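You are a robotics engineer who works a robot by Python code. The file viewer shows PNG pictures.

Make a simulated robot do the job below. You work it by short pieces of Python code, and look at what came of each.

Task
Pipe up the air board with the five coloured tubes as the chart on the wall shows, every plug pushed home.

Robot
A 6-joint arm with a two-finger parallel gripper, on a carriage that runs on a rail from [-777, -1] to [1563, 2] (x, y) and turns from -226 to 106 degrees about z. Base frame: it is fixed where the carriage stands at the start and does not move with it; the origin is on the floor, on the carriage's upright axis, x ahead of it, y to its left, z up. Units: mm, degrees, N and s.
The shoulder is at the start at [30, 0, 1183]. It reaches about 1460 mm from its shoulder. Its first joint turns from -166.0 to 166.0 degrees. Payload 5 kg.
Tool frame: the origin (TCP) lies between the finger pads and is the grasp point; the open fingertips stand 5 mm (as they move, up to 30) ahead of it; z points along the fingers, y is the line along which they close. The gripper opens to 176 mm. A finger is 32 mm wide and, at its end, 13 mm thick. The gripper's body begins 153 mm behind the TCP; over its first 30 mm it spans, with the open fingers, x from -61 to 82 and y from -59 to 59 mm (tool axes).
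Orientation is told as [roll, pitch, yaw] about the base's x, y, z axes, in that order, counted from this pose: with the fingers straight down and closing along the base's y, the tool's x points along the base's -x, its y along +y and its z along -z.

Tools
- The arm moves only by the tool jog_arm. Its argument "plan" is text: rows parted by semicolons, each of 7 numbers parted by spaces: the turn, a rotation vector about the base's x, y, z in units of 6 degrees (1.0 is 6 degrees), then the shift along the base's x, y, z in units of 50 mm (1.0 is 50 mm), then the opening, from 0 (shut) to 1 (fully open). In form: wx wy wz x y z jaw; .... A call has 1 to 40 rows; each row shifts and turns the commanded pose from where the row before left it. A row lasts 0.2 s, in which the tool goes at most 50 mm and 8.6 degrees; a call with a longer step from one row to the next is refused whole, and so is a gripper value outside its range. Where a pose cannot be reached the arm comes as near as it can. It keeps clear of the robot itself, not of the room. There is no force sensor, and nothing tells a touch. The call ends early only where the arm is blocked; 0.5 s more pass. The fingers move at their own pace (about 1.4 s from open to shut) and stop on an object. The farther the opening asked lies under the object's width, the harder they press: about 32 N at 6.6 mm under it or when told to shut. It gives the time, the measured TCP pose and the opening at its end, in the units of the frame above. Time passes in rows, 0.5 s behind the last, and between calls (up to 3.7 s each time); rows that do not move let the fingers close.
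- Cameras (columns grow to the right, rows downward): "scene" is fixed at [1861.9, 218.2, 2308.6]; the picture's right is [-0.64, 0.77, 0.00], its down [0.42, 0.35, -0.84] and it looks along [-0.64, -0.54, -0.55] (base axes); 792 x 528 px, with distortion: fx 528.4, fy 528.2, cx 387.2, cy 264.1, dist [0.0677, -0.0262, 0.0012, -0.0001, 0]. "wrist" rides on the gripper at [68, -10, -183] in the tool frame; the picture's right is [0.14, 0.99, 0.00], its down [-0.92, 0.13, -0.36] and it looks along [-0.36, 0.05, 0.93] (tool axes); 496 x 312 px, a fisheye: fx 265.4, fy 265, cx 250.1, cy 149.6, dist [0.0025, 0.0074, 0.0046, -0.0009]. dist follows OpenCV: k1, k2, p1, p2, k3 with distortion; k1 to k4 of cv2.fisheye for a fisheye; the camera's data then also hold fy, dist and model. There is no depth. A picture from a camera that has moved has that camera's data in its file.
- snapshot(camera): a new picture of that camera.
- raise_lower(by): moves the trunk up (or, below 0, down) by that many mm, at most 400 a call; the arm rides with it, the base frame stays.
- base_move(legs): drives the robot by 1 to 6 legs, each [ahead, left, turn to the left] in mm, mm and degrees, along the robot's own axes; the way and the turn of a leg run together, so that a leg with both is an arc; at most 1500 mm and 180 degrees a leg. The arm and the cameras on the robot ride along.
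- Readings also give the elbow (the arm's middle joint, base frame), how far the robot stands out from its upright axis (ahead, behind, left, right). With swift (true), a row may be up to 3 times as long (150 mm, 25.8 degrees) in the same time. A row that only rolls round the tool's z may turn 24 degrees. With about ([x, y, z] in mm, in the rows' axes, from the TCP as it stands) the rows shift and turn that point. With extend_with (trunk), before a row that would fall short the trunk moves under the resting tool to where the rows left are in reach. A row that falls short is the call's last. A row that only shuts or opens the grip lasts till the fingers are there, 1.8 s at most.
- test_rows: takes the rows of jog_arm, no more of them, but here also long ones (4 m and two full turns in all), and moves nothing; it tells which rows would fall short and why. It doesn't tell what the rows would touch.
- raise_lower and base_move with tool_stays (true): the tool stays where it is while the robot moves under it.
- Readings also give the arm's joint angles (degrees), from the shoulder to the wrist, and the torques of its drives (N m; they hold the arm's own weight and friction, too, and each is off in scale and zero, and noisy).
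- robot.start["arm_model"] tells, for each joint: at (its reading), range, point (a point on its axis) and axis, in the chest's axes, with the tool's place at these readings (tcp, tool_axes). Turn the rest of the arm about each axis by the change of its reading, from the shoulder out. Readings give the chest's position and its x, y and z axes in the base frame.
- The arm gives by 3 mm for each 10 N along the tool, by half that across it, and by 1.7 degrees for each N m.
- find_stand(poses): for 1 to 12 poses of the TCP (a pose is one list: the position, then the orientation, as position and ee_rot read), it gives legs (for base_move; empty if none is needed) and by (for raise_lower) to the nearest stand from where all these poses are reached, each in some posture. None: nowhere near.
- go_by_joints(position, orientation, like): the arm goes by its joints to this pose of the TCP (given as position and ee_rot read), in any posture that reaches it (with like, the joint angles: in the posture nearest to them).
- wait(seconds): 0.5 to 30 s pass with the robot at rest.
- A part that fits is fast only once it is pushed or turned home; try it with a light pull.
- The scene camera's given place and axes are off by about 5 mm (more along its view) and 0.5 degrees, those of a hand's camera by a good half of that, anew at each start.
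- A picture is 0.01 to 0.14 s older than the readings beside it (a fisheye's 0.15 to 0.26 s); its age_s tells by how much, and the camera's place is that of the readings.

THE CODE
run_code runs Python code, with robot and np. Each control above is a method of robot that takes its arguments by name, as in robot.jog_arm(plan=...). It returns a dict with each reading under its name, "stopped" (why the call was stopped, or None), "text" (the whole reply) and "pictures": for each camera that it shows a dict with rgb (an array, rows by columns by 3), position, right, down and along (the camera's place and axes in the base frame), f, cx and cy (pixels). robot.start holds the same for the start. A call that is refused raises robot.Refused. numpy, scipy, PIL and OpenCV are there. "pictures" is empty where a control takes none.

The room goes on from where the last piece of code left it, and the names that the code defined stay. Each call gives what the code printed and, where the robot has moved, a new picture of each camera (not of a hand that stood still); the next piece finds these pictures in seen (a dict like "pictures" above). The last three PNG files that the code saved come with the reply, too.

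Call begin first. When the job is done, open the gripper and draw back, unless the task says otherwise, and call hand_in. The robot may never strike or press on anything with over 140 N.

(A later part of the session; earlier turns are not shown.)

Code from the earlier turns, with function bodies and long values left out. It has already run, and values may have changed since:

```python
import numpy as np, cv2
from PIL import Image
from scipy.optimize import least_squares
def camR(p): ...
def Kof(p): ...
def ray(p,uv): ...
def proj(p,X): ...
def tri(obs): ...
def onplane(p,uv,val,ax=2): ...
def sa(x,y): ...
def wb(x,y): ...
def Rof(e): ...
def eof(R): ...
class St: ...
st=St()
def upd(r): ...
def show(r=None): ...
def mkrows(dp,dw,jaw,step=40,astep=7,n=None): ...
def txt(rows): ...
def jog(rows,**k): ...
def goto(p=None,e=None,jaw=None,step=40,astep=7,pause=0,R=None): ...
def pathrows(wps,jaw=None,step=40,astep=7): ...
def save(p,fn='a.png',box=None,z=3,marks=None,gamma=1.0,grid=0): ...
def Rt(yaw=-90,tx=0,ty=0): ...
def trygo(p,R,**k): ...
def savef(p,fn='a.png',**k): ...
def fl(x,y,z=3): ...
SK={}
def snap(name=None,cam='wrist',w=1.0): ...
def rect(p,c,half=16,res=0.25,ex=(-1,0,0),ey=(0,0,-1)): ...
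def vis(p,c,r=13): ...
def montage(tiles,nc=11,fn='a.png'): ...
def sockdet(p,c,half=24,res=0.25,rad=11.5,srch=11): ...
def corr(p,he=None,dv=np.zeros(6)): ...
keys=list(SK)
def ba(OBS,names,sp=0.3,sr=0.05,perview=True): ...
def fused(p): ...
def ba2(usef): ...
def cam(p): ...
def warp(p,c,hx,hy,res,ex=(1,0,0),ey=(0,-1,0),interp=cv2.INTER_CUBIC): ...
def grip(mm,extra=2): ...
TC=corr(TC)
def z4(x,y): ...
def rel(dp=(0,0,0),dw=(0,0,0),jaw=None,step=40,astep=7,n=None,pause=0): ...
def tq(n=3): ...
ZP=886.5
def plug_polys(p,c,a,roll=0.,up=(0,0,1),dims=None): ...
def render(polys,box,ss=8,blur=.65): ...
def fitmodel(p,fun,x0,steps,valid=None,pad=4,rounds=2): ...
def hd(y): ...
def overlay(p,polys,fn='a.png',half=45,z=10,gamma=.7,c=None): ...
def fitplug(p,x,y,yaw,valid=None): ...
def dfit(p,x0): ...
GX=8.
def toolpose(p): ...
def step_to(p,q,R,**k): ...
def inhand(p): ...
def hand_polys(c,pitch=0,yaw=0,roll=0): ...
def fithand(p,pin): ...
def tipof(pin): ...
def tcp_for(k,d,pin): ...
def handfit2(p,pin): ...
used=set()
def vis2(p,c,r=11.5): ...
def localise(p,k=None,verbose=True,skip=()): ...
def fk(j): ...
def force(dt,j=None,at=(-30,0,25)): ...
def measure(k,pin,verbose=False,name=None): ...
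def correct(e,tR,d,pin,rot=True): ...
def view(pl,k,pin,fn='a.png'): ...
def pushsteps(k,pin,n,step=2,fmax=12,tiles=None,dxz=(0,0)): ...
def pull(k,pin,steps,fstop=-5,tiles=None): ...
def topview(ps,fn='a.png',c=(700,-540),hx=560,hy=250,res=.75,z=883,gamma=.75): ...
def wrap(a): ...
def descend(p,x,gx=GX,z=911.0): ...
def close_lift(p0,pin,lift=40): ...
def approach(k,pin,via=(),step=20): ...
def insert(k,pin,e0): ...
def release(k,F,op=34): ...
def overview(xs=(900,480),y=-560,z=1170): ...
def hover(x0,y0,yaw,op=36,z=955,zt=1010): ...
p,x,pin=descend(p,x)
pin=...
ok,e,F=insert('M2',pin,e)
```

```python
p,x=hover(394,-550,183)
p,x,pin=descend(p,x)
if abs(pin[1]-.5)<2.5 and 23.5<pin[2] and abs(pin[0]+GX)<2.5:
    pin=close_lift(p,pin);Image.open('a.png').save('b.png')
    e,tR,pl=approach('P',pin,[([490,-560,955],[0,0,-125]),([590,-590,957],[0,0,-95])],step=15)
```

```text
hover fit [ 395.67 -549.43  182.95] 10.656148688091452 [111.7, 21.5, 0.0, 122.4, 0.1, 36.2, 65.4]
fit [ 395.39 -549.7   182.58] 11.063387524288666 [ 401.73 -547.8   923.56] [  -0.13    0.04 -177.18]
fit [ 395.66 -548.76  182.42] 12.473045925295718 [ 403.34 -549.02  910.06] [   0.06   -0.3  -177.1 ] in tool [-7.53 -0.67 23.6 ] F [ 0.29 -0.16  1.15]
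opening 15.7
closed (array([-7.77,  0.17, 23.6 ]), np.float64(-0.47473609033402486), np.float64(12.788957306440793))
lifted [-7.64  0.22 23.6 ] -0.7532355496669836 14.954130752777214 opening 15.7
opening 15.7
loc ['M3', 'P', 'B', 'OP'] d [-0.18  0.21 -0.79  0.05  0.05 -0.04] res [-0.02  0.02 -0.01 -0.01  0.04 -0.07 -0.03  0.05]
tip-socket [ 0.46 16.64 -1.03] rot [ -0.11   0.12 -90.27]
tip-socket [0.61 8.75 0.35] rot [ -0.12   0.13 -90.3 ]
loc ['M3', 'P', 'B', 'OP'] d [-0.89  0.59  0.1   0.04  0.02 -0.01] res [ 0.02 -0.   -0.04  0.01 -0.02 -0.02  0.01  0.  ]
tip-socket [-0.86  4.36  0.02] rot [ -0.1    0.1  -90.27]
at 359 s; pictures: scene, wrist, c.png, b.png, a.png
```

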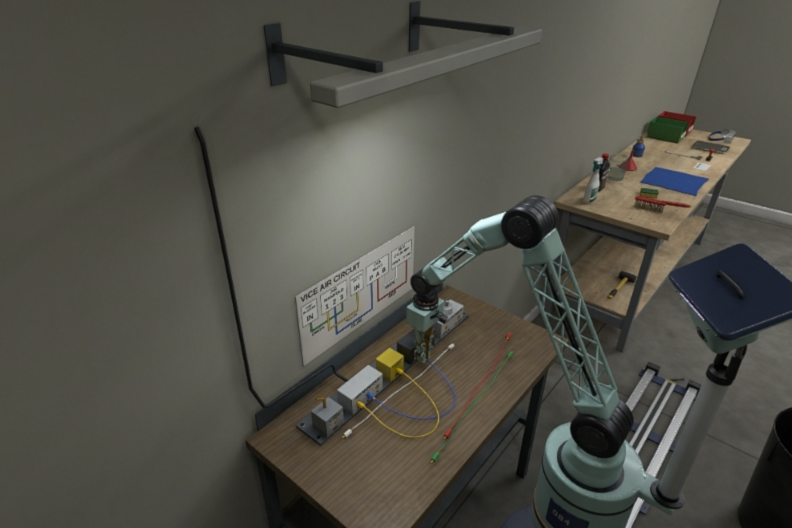

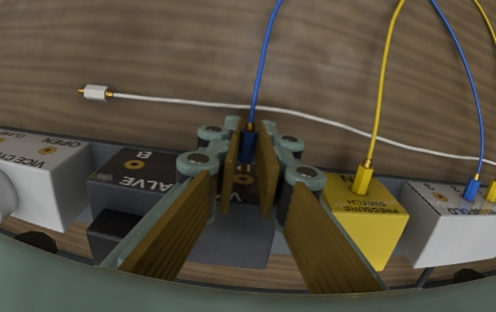

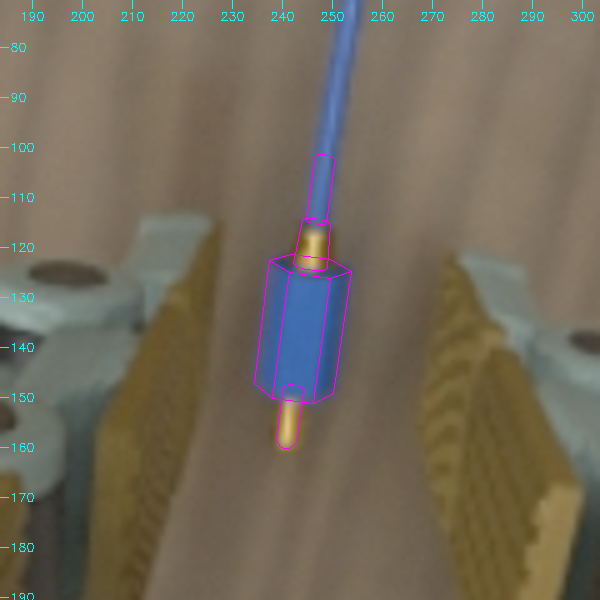

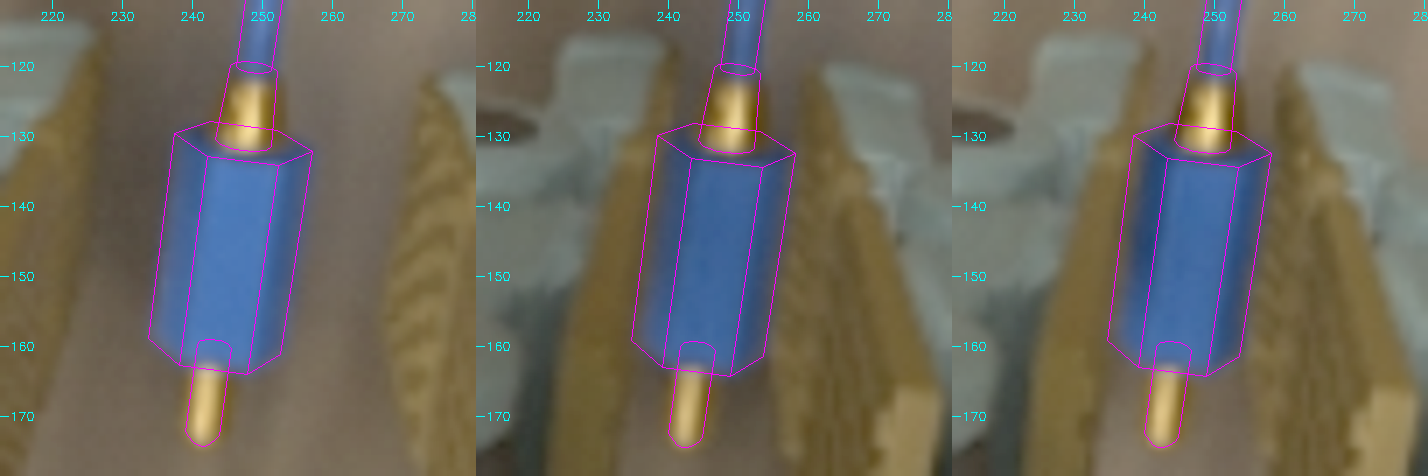

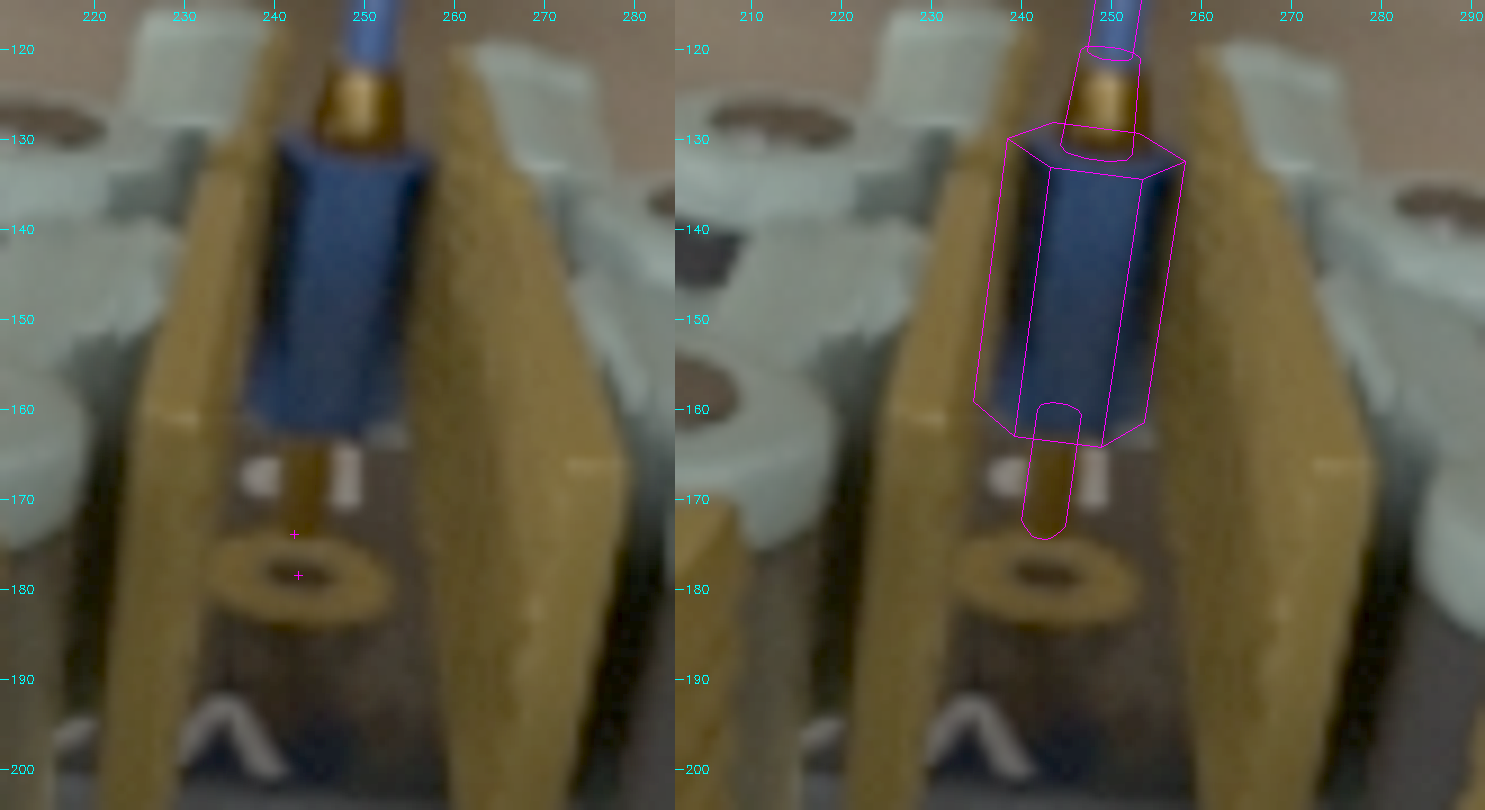

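```python
ok,e,F=insert('P',pin,e);print(ok)
if ok and F[1]<-4 and e[1]<-12.2:
    release('P',F,op=32);ps=overview(xs=(820,))
```

```text
cmd 2 tip [0.76 2.4  0.03] F [ 0.48 -0.27 -1.14] rot [ -0.12   0.14 -90.28] open 15.7
cmd 4 tip [0.6  0.24 0.1 ] F [ 0.1  -0.17 -1.04] rot [ -0.09   0.09 -90.28] open 15.7
cmd 6 tip [-0.22 -1.97  0.1 ] F [-1.65  1.71  1.32] rot [ -0.23   0.15 -90.42] open 15.7
cmd 8 tip [-0.27 -3.36  0.11] F [-2.09  2.7   1.64] rot [ -0.23   0.09 -90.43] open 15.7
cmd 10 tip [-0.31 -4.64  0.16] F [-0.33  4.29  2.74] rot [ -0.16   0.21 -90.31] open 15.7
cmd 12 tip [-0.35 -6.83  0.17] F [-1.15  4.06  2.09] rot [ -0.22   0.16 -90.39] open 15.7
cmd 14 tip [-0.34 -7.69  0.17] F [-1.05  6.49  2.62] rot [ -0.2    0.28 -90.38] open 15.7
cmd 16 tip [-0.27 -8.87  0.25] F [-1.75 10.84  3.96] rot [ -0.24   0.49 -90.4 ] open 15.7
cmd 18 tip [ -0.22 -11.07   0.44] F [-1.15  9.42  3.15] rot [ -0.19   0.49 -90.35] open 15.7
cmd 20 tip [ -0.14 -12.95   0.56] F [-0.75  9.53  3.3 ] rot [ -0.18   0.52 -90.29] open 15.7
cmd 22 tip [ -0.24 -13.31   0.52] F [-1.14 15.51  6.31] rot [ -0.17   0.71 -90.31] open 15.7
cmd 24 tip [ -0.36 -13.38   0.3 ] F [-1.27 19.83  7.94] rot [ -0.13   0.88 -90.27] open 15.7
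cmd 26 tip [ -0.43 -13.63  -0.35] F [-0.37 23.16  9.23] rot [ -0.19   1.13 -90.24] open 15.7
cmd 22.263935146134735 tip [ -0.5  -13.58  -0.38] F [ 0.66 14.05  5.36]
cmd 18.52787029226947 tip [ -0.19 -13.33   0.3 ] F [-1.93  3.32  0.65]
cmd 17.02787029226947 tip [ -0.25 -13.31   0.27] F [-2.95 -1.48 -2.44]
cmd 16.02787029226947 tip [ -0.18 -13.29   0.37] F [-1.23 -3.85 -3.76]
cmd 15.02787029226947 tip [ -0.31 -13.38   0.09] F [ 1.02 -6.43 -5.3 ]
True
F [-2.98 -1.46 -2.6 ]
at 397 s; pictures: scene, wrist, b.png, a.png
```

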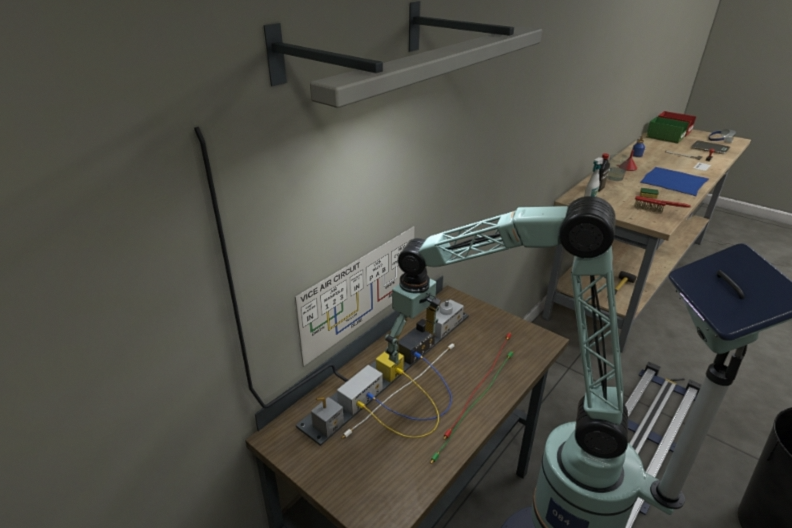

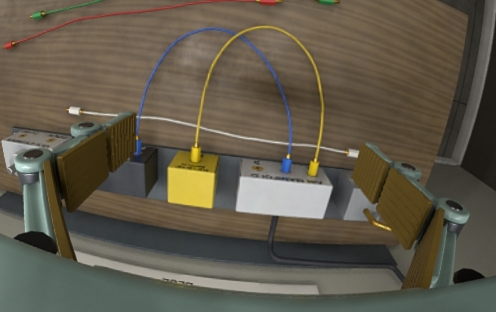

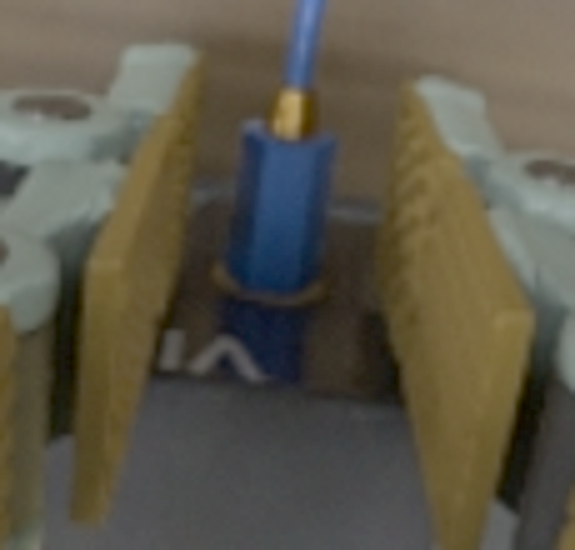

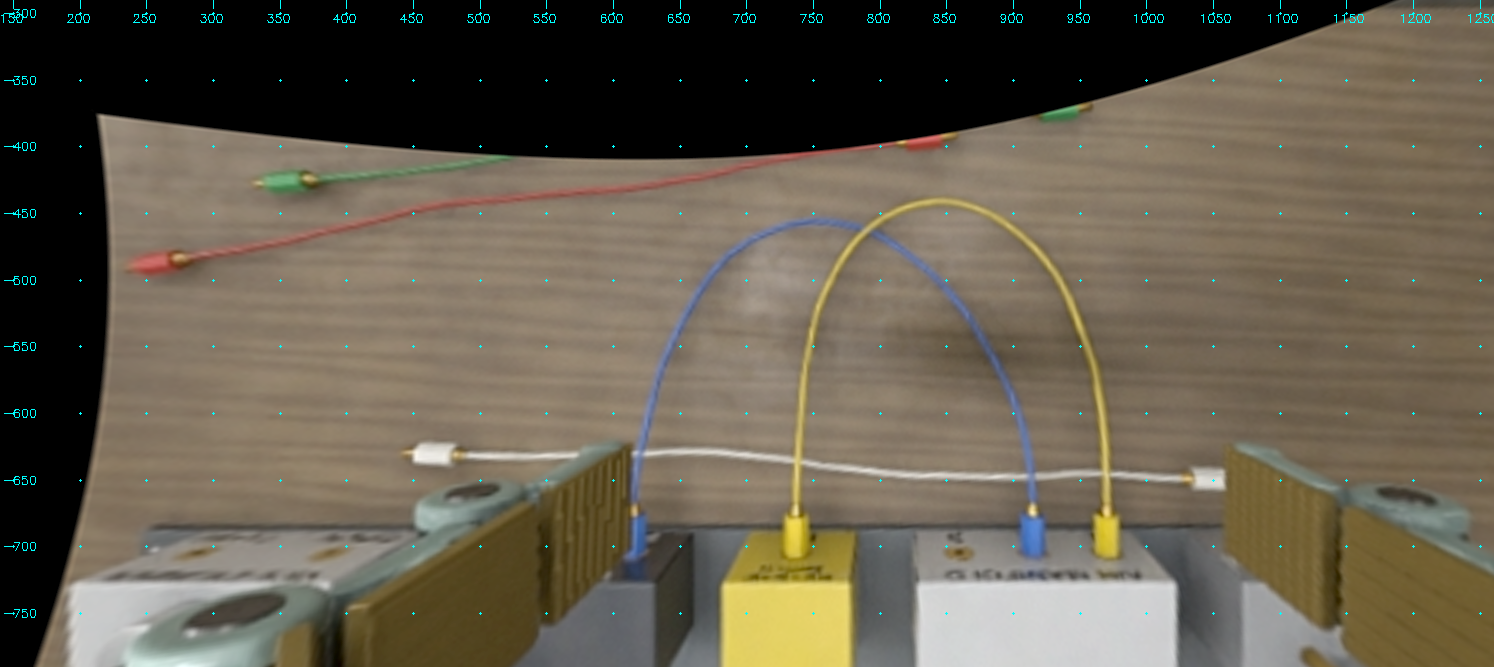

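```python
p,x=hover(936,-372,7,op=32)
p,x,pin=descend(p,x)
if abs(pin[1]-.5)<2.5 and 23.3<pin[2] and abs(pin[0]+GX)<2.5:
    pin=close_lift(p,pin);Image.open('a.png').save('b.png')
    jog(pathrows([([1190,-375,965],[0,0,-5]),([1160,-480,975],[0,0,-60])],step=15,astep=5))
    e,tR,pl=approach('CB',pin,[([1085,-570,965],[0,0,-90])],step=15)
```

```text
hover fit [ 932.82 -373.39    5.83] 9.804259950763367 [52.3, 13.8, 0.0, 135.8, 0.0, 30.4, -59.2]
fit [ 932.03 -373.42    5.78] 10.339615358729704 [ 924.85 -375.65  922.84] [0.05 0.04 6.15]
fit [ 932.41 -372.64    5.6 ] 11.10735493721213 [ 923.92 -372.4   910.75] [0.14 0.09 5.65] in tool [-8.46 -1.14 24.24] F [0.65 0.47 1.11]
opening 16.3
closed (array([-8.27,  0.92, 24.24]), np.float64(0.5152607063689685), np.float64(11.541155437865902))
lifted [-8.1   0.75 24.24] 0.011994928796301794 12.416965701710984 opening 16.3
opening 16.3
loc ['CB', 'M3'] d [-1.02 -2.99 -1.37 -0.04 -0.14 -0.66] res [-0.13  0.13  0.09 -0.07]
tip-socket [-1.45 12.94  0.06] rot [ -0.17  -0.07 -90.94]
tip-socket [ 1.96 12.05  1.2 ] rot [ -0.24  -0.05 -89.68]
loc ['CB', 'M3'] d [-2.81 -2.93 -2.35 -0.04 -0.08 -0.38] res [-0.14  0.1   0.09 -0.06]
tip-socket [-2.06  1.02 -3.26] rot [ -0.16  -0.04 -89.84]
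at 424 s; pictures: scene, wrist, c.png, b.png, a.png
```

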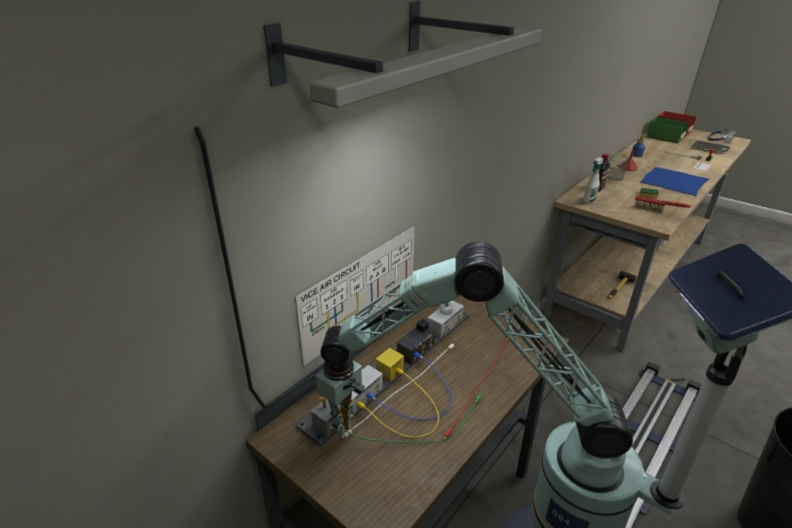

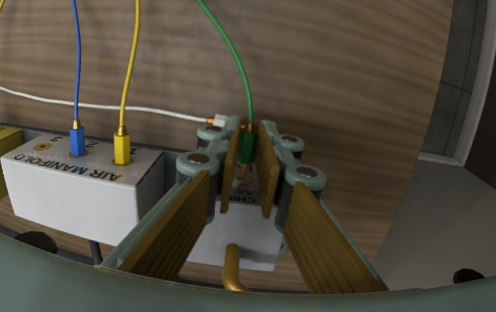

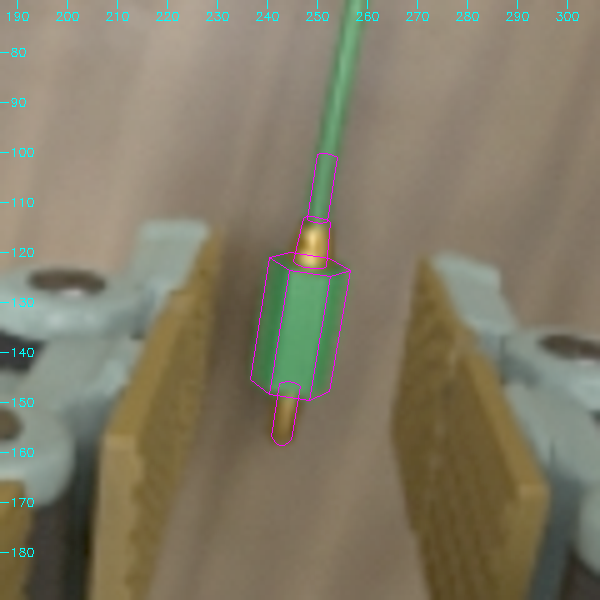

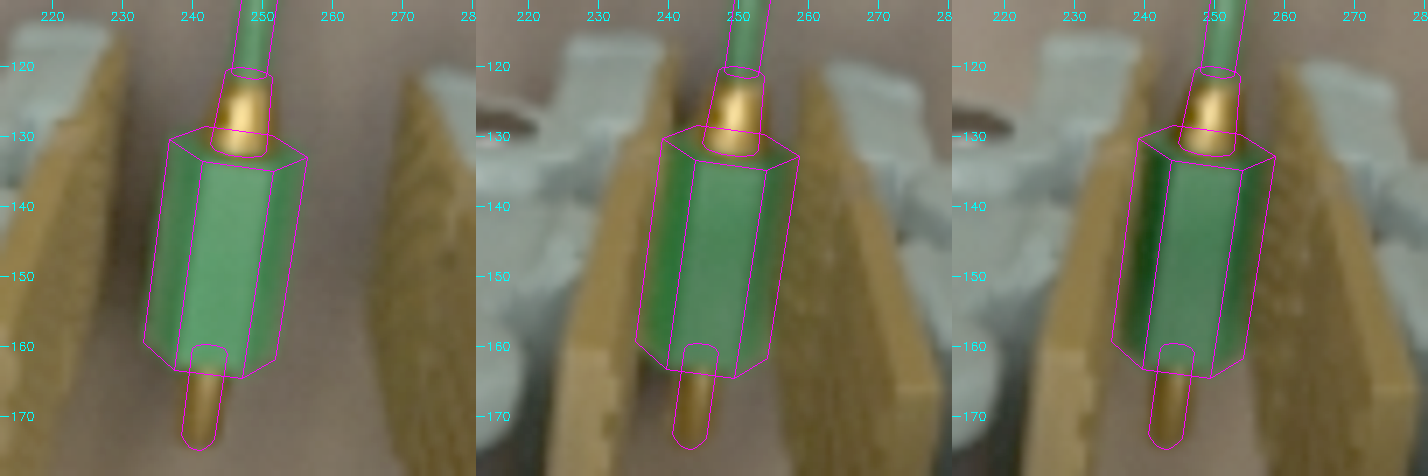

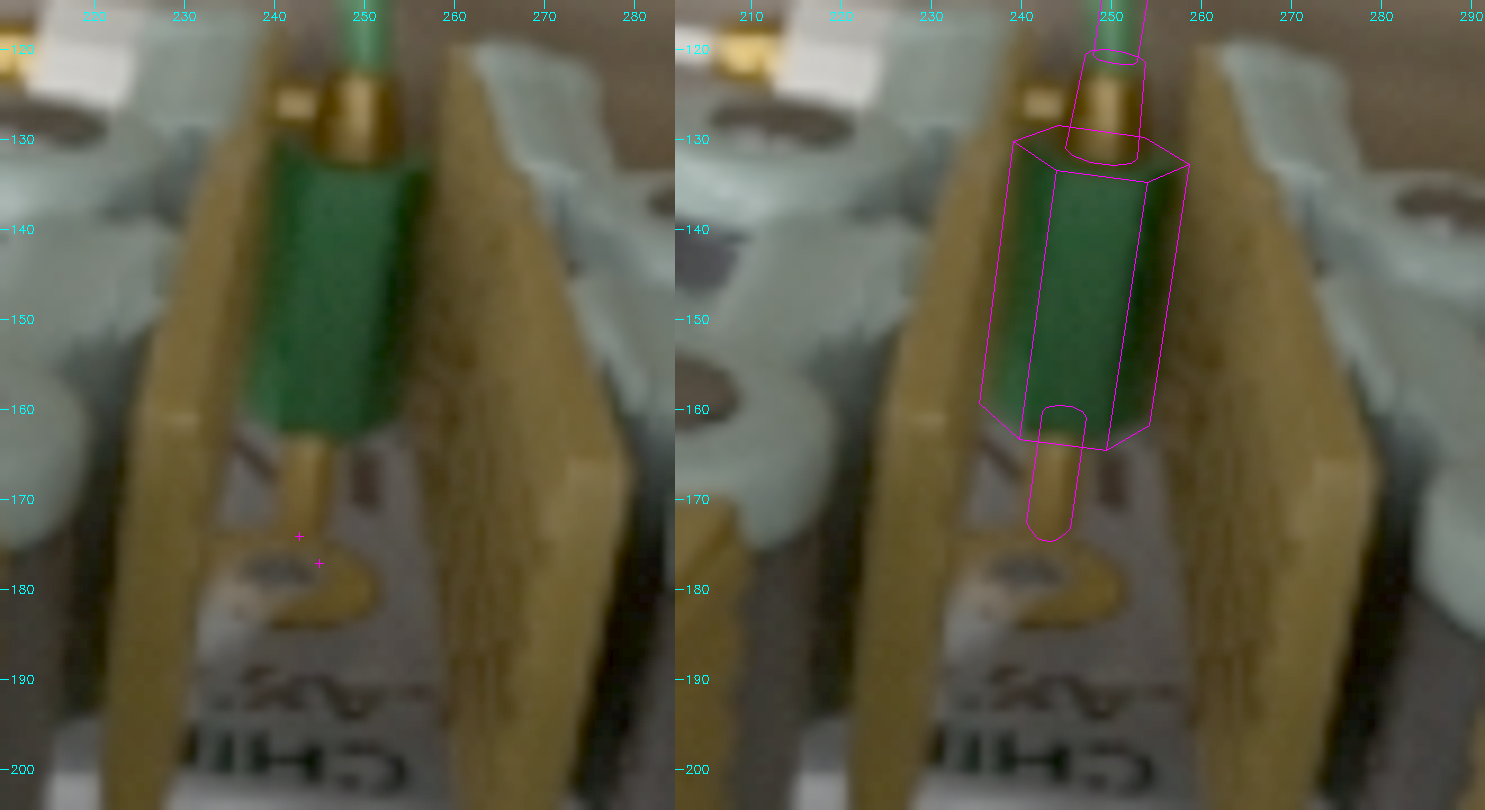

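```python
def loc2(p,k=None,uv=None,skip=(),verbose=True):
    ob=[]
    for kk in keys:
        if kk in used or kk in skip: continue
        if kk==k:
            u=np.array(uv) if uv is not None else sockdet(p,SK[kk],half=16,rad=7.5,srch=3)[0]
            ob.append((kk,u,.3 if uv is not None else .12))
        elif vis2(p,SK[kk]): ob.append((kk,sockdet(p,SK[kk],half=18,rad=11,srch=4)[0],.1))
    bad=[o[0] for o in ob if np.linalg.norm(proj(p,SK[o[0]])-o[1])>2.6];ob=[o for o in ob if o[0] not in bad]
    f=lambda v:np.concatenate([(proj(corr(p,np.zeros(6),v),SK[kk])-uv)/s_ for kk,uv,s_ in ob]+[v/[.45,.45,.45,.07,.07,.07]])
    r=least_squares(f,np.zeros(6),loss='soft_l1',f_scale=2)
    if verbose or bad: print('loc',[o[0] for o in ob],'dropped',bad,'d',r.x,'res',r.fun[:2*len(ob)]*.1)
    return corr(p,np.zeros(6),r.x)
def localise(p,k=None,verbose=True,skip=()): return loc2(p,k,None,skip,verbose)
p=cam(snap());print(proj(p,SK['CB']))
pl=loc2(p,'CB',(240.4,178.2));tp,tR=toolpose(pl);e=tp+tR@tipof(pin)-SK['CB'];print(e,eof(tR))
correct(e,tR,9,pin)
p=cam(snap());pl=loc2(p,None,skip=('CB',));tp,tR=toolpose(pl);e=tp+tR@tipof(pin)-SK['CB'];print(e,eof(tR))
correct(e,tR,4.5,pin)
p=cam(snap());pl=loc2(p,None,skip=('CB',));tp,tR=toolpose(pl);e=tp+tR@tipof(pin)-SK['CB'];print(e,eof(tR),proj(pl,SK['CB']))
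save(pl,'a.png',box=(220,150,270,200),z=18,grid=5,gamma=.6,marks=[proj(pl,SK['CB']),proj(TC,tipof(pin))]);
```

```text
[240.8  178.61]
loc ['CB', 'M3'] dropped [] d [ 0.2   0.09  0.53 -0.01  0.01 -0.02] res [ 0.09  0.05 -0.03 -0.01]
[ 1.32  4.19 -0.34] [ -0.26  -0.01 -89.48]
loc ['M3'] dropped [] d [-0.1   0.14  0.02  0.01  0.01 -0.02] res [-0.01 -0.01]
[-1.65  8.08 -1.07] [ -0.24   0.01 -89.52]
loc ['M3'] dropped [] d [ 0.5  -0.65 -0.16 -0.04 -0.06  0.07] res [0.03 0.03]
[-0.24  5.21  0.45] [ -0.21  -0.02 -89.39] [242.29 179.18]
at 429 s; pictures: scene, wrist, a.png
```

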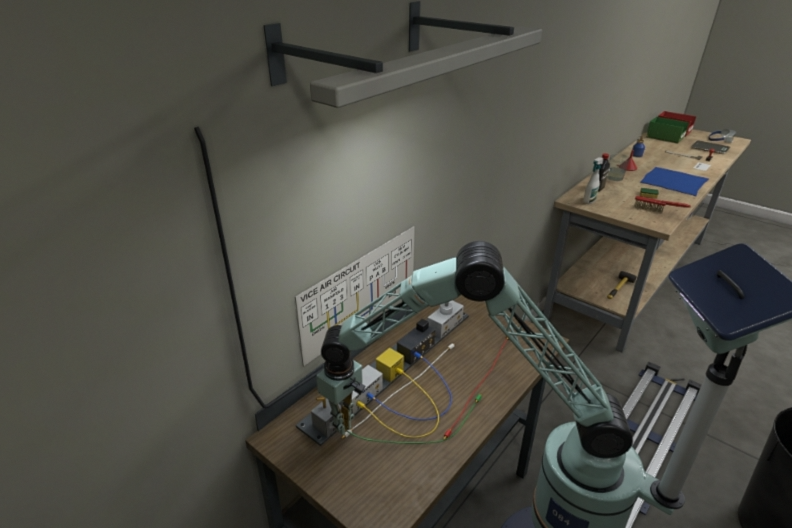

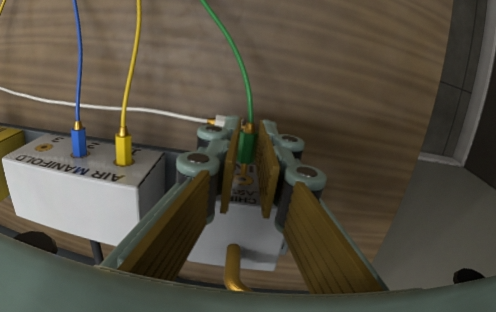

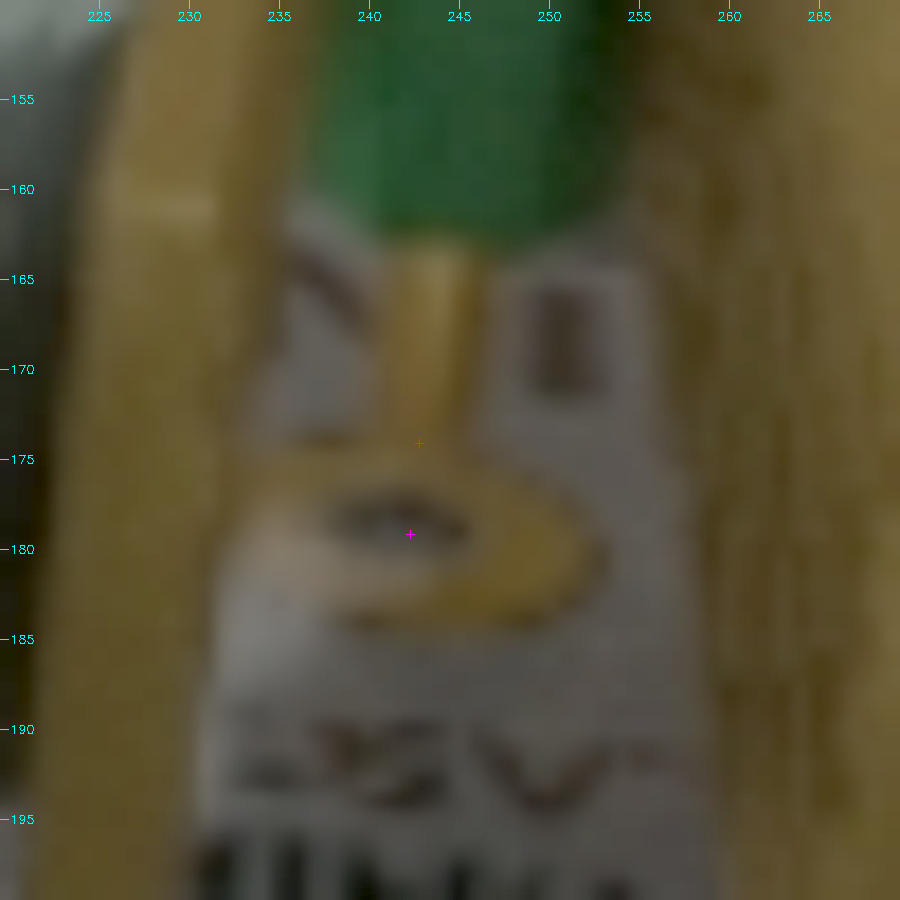

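```python
ok,e,F=insert('CB',pin,np.array([0.1,5,0.3]));print(ok)
if ok and F[1]<-4 and e[1]<-12.0:
    release('CB',F,op=34);ps=overview(xs=(820,),y=-500)
```

```text
cmd 2 tip [-0.19  3.63 -0.73] F [-0.25  0.17  0.34] rot [ -0.24  -0.03 -89.44] open 16.3
cmd 4 tip [-0.15  1.04 -1.19] F [-0.2  -0.25 -0.49] rot [ -0.22   0.01 -89.48] open 16.3
cmd 6 tip [ 0.01 -0.09 -0.81] F [-0.29 -0.3  -1.32] rot [ -0.2    0.03 -89.44] open 16.3
cmd 8 tip [ 0.26 -1.08 -0.17] F [-1.5   4.82  2.88] rot [ -0.46   0.27 -89.07] open 16.3
cmd 10 tip [ 0.1  -2.8   0.74] F [-3.32  3.23  2.78] rot [ -0.53   0.26 -89.2 ] open 16.3
cmd 12 tip [-0.1  -4.98  0.5 ] F [-1.45  2.63  2.22] rot [ -0.45   0.32 -89.05] open 16.3
cmd 14 tip [-0.19 -6.73  0.23] F [-1.95  4.54  2.2 ] rot [ -0.51   0.42 -89.13] open 16.3
cmd 16 tip [-0.41 -7.6   0.31] F [-1.96  5.95  2.35] rot [ -0.28   0.37 -89.18] open 16.3
cmd 18 tip [-0.23 -8.32  0.58] F [-4.22 10.57  2.34] rot [ -0.31   0.68 -89.23] open 16.3
cmd 20 tip [  0.02 -11.11   0.74] F [-2.63  9.34  2.75] rot [ -0.28   0.52 -89.28] open 16.3
cmd 22 tip [ -0.04 -13.05   0.32] F [-4.35  9.57  3.75] rot [ -0.45   0.51 -89.35] open 16.3
cmd 24 tip [ -0.35 -12.98  -0.11] F [-3.14 14.52  4.98] rot [ -0.41   0.77 -89.26] open 16.3
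cmd 26 tip [ -0.08 -13.23   0.28] F [-4.11 20.36  6.9 ] rot [ -0.43   1.02 -89.4 ] open 16.3
cmd 28 tip [  0.07 -12.74  -0.01] F [-4.31 24.42  8.15] rot [ -0.45   1.29 -89.43] open 16.3
cmd 24.060787442340178 tip [  0.04 -13.     0.14] F [-4.13 15.94  3.34]
cmd 20.121574884680356 tip [ -0.19 -13.22  -0.11] F [-2.98  2.91  0.66]
cmd 18.621574884680356 tip [ -0.22 -13.25  -0.11] F [-2.83  1.51 -1.17]
cmd 17.621574884680356 tip [ -0.36 -13.08  -0.23] F [-2.45 -2.52 -2.56]
cmd 16.621574884680356 tip [  0.38 -12.9    0.79] F [-2.53 -7.04 -3.28]
True
F [-2.2   2.64  0.39]
at 469 s; pictures: scene, wrist, b.png, a.png
```

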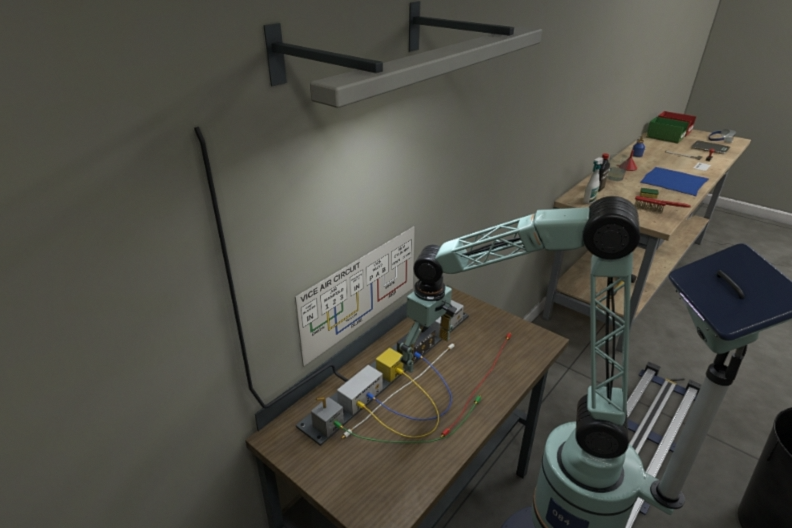

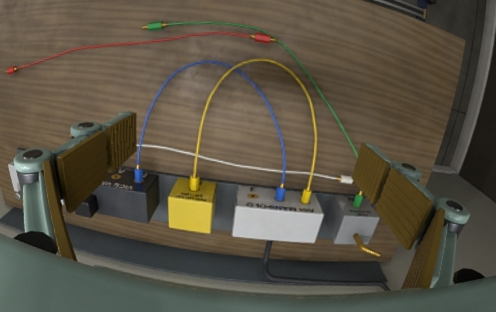

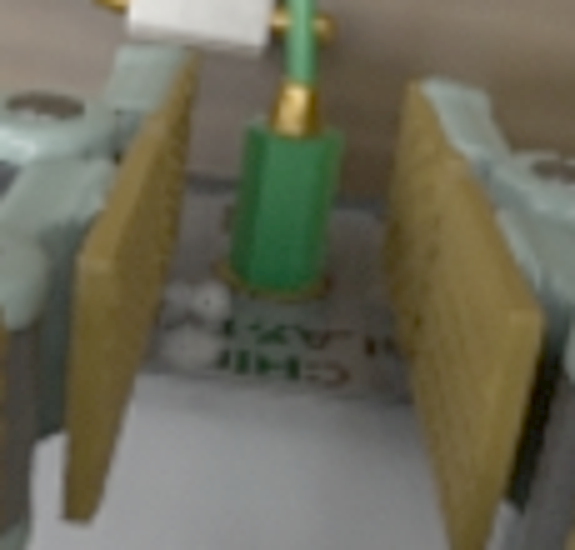

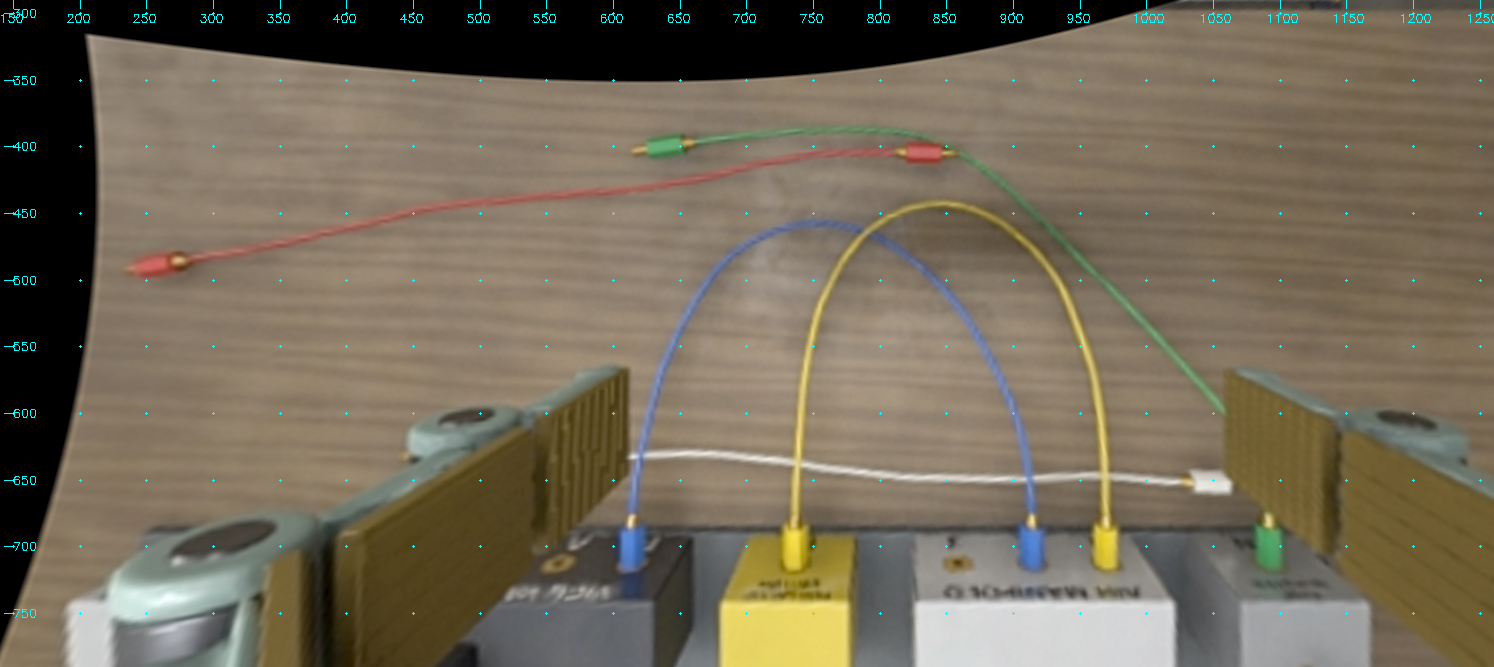

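```python
p,x=hover(639,-400,187,op=23)
p,x,pin=descend(p,x)
if abs(pin[1]-.5)<2.5 and 23.3<pin[2] and abs(pin[0]+GX)<2.5:
    pin=close_lift(p,pin);Image.open('a.png').save('b.png')
    jog(pathrows([([690,-410,1050],[0,0,-160]),([790,-490,1050],[0,0,-115])],step=15,astep=5))
```

```text
hover fit [ 640.76 -399.81  188.28] 10.113364933925764 [86.2, 9.0, 0.0, 144.4, -0.3, 26.5, 87.0]
fit [ 640.86 -399.65  188.03] 10.525998574550409 [ 648.51 -398.67  923.71] [  -0.1     0.02 -171.62]
fit [ 640.26 -399.65  188.27] 11.58461007596875 [ 648.82 -399.29  909.14] [   0.3     0.25 -172.17] in tool [-8.62 -0.93 22.6 ] F [-0.74 -0.2  -0.42]
at 477 s; pictures: scene, wrist, c.png
```

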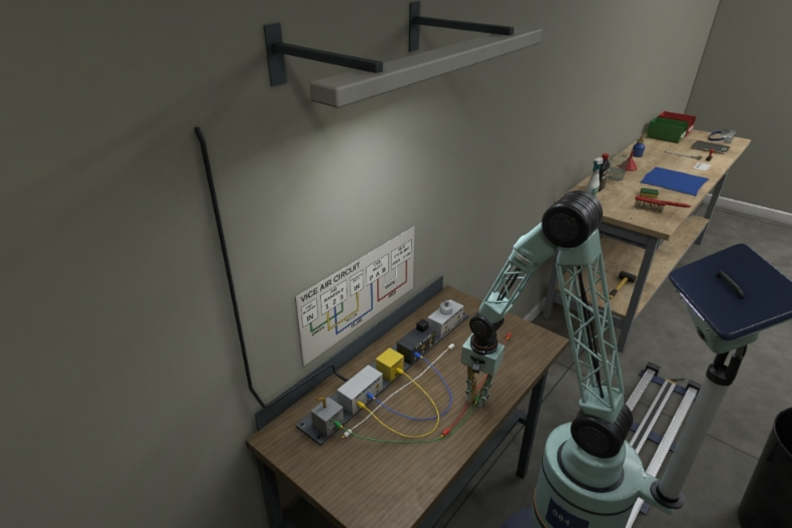

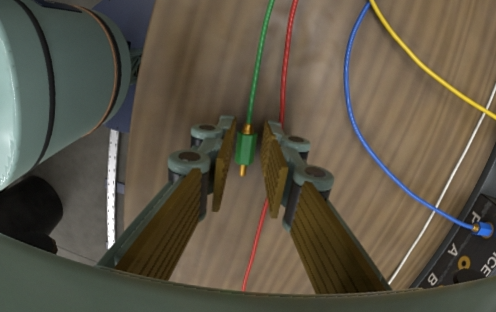

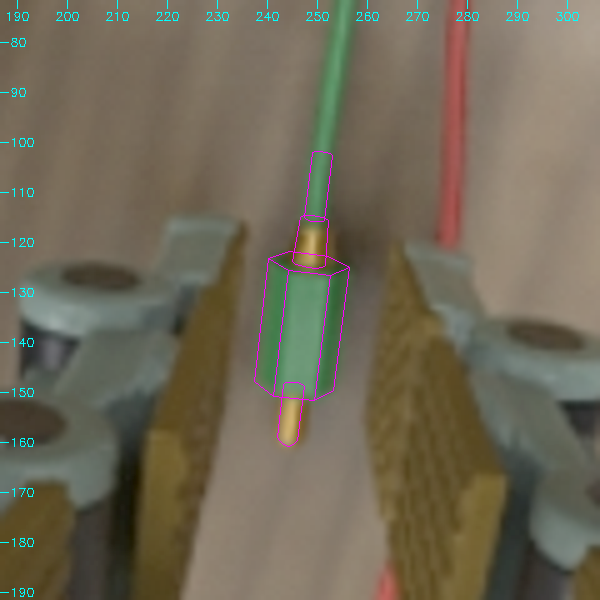

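```python
pin=pin+np.array([-.3,0,0.9])
pin=close_lift(p,pin);Image.open('a.png').save('b.png')
jog(pathrows([([690,-420,1050],[0,0,-160]),([790,-490,1050],[0,0,-115])],step=15,astep=5));show()
```

```text
opening 16.1
closed (array([-8.55,  0.18, 23.5 ]), np.float64(-0.9564741409652947), np.float64(10.397874581669699))
lifted [-8.41  0.46 23.5 ] -1.3355970258326493 13.022278779592591 opening 16.1
t 485.5 p [791.4, -491.9, 1051.7] e [-0.4, 0.2, -114.8] open 16.1 j [71.6, 10.0, 0.0, 125.0, -0.1, 45.4, 43.4] stop None
at 485 s; pictures: scene, wrist, a.png, b.png
```

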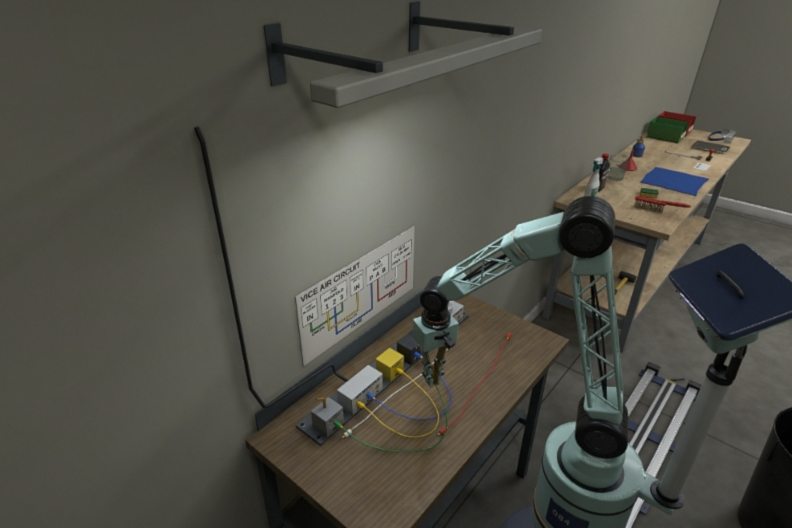

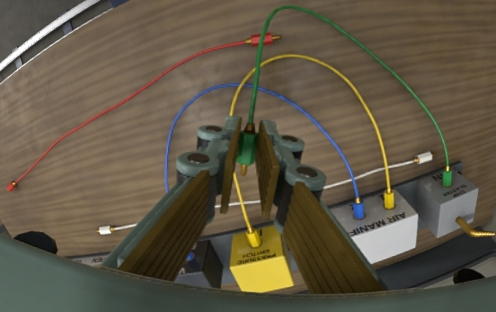

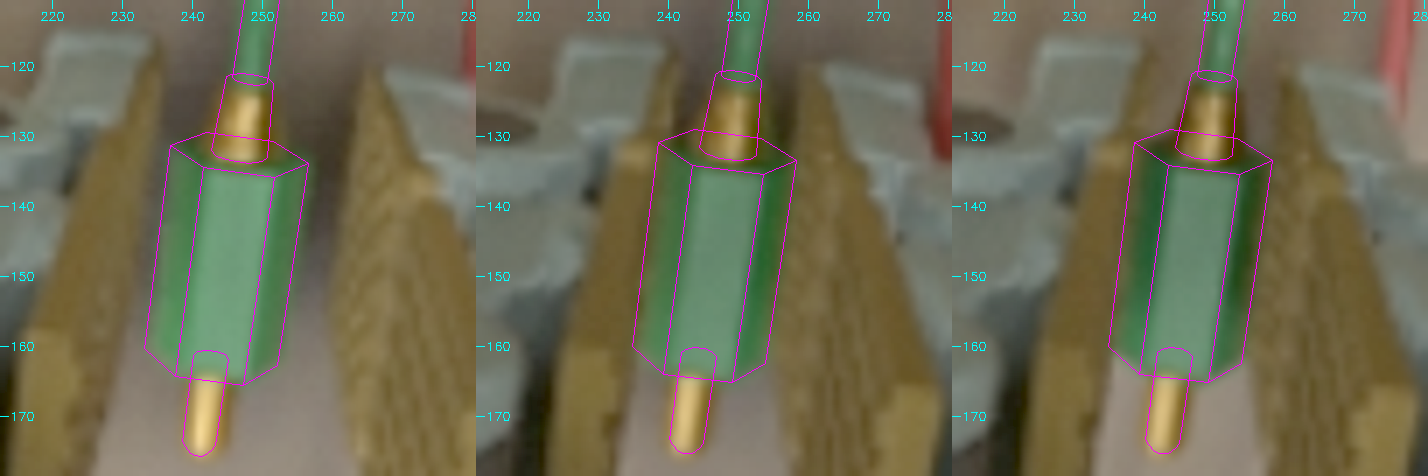

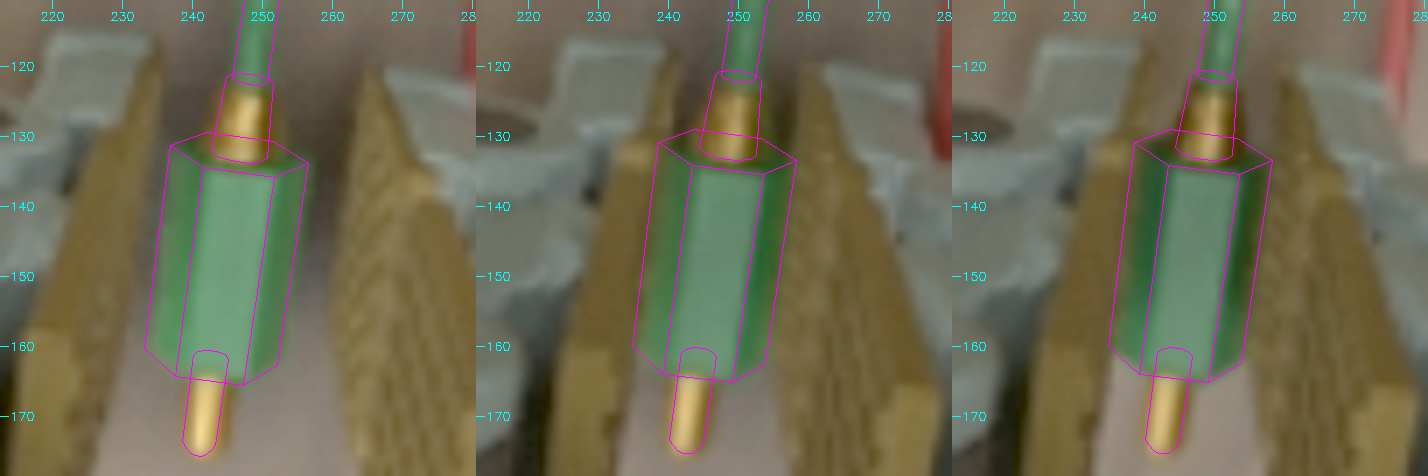

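```python
pin[1]=0.55
e,tR,pl=approach('M3',pin,[([845,-585,1010],[0,0,-92])],step=15)
```

```text
opening 16.1
loc ['M3'] dropped [] d [-0.63 -0.01 -0.02 -0.    0.05 -0.03] res [-0.03 -0.  ]
tip-socket [ 0.06 16.93  0.18] rot [  0.33  -0.45 -90.1 ]
tip-socket [0.77 7.64 0.24] rot [  0.24  -0.4  -90.15]
loc ['M3'] dropped [] d [-0.28  0.15 -0.09  0.02  0.02 -0.01] res [-0.01 -0.01]
tip-socket [-0.82  4.63 -0.4 ] rot [  0.3   -0.38 -90.13]
at 493 s; pictures: scene, wrist, a.png
```

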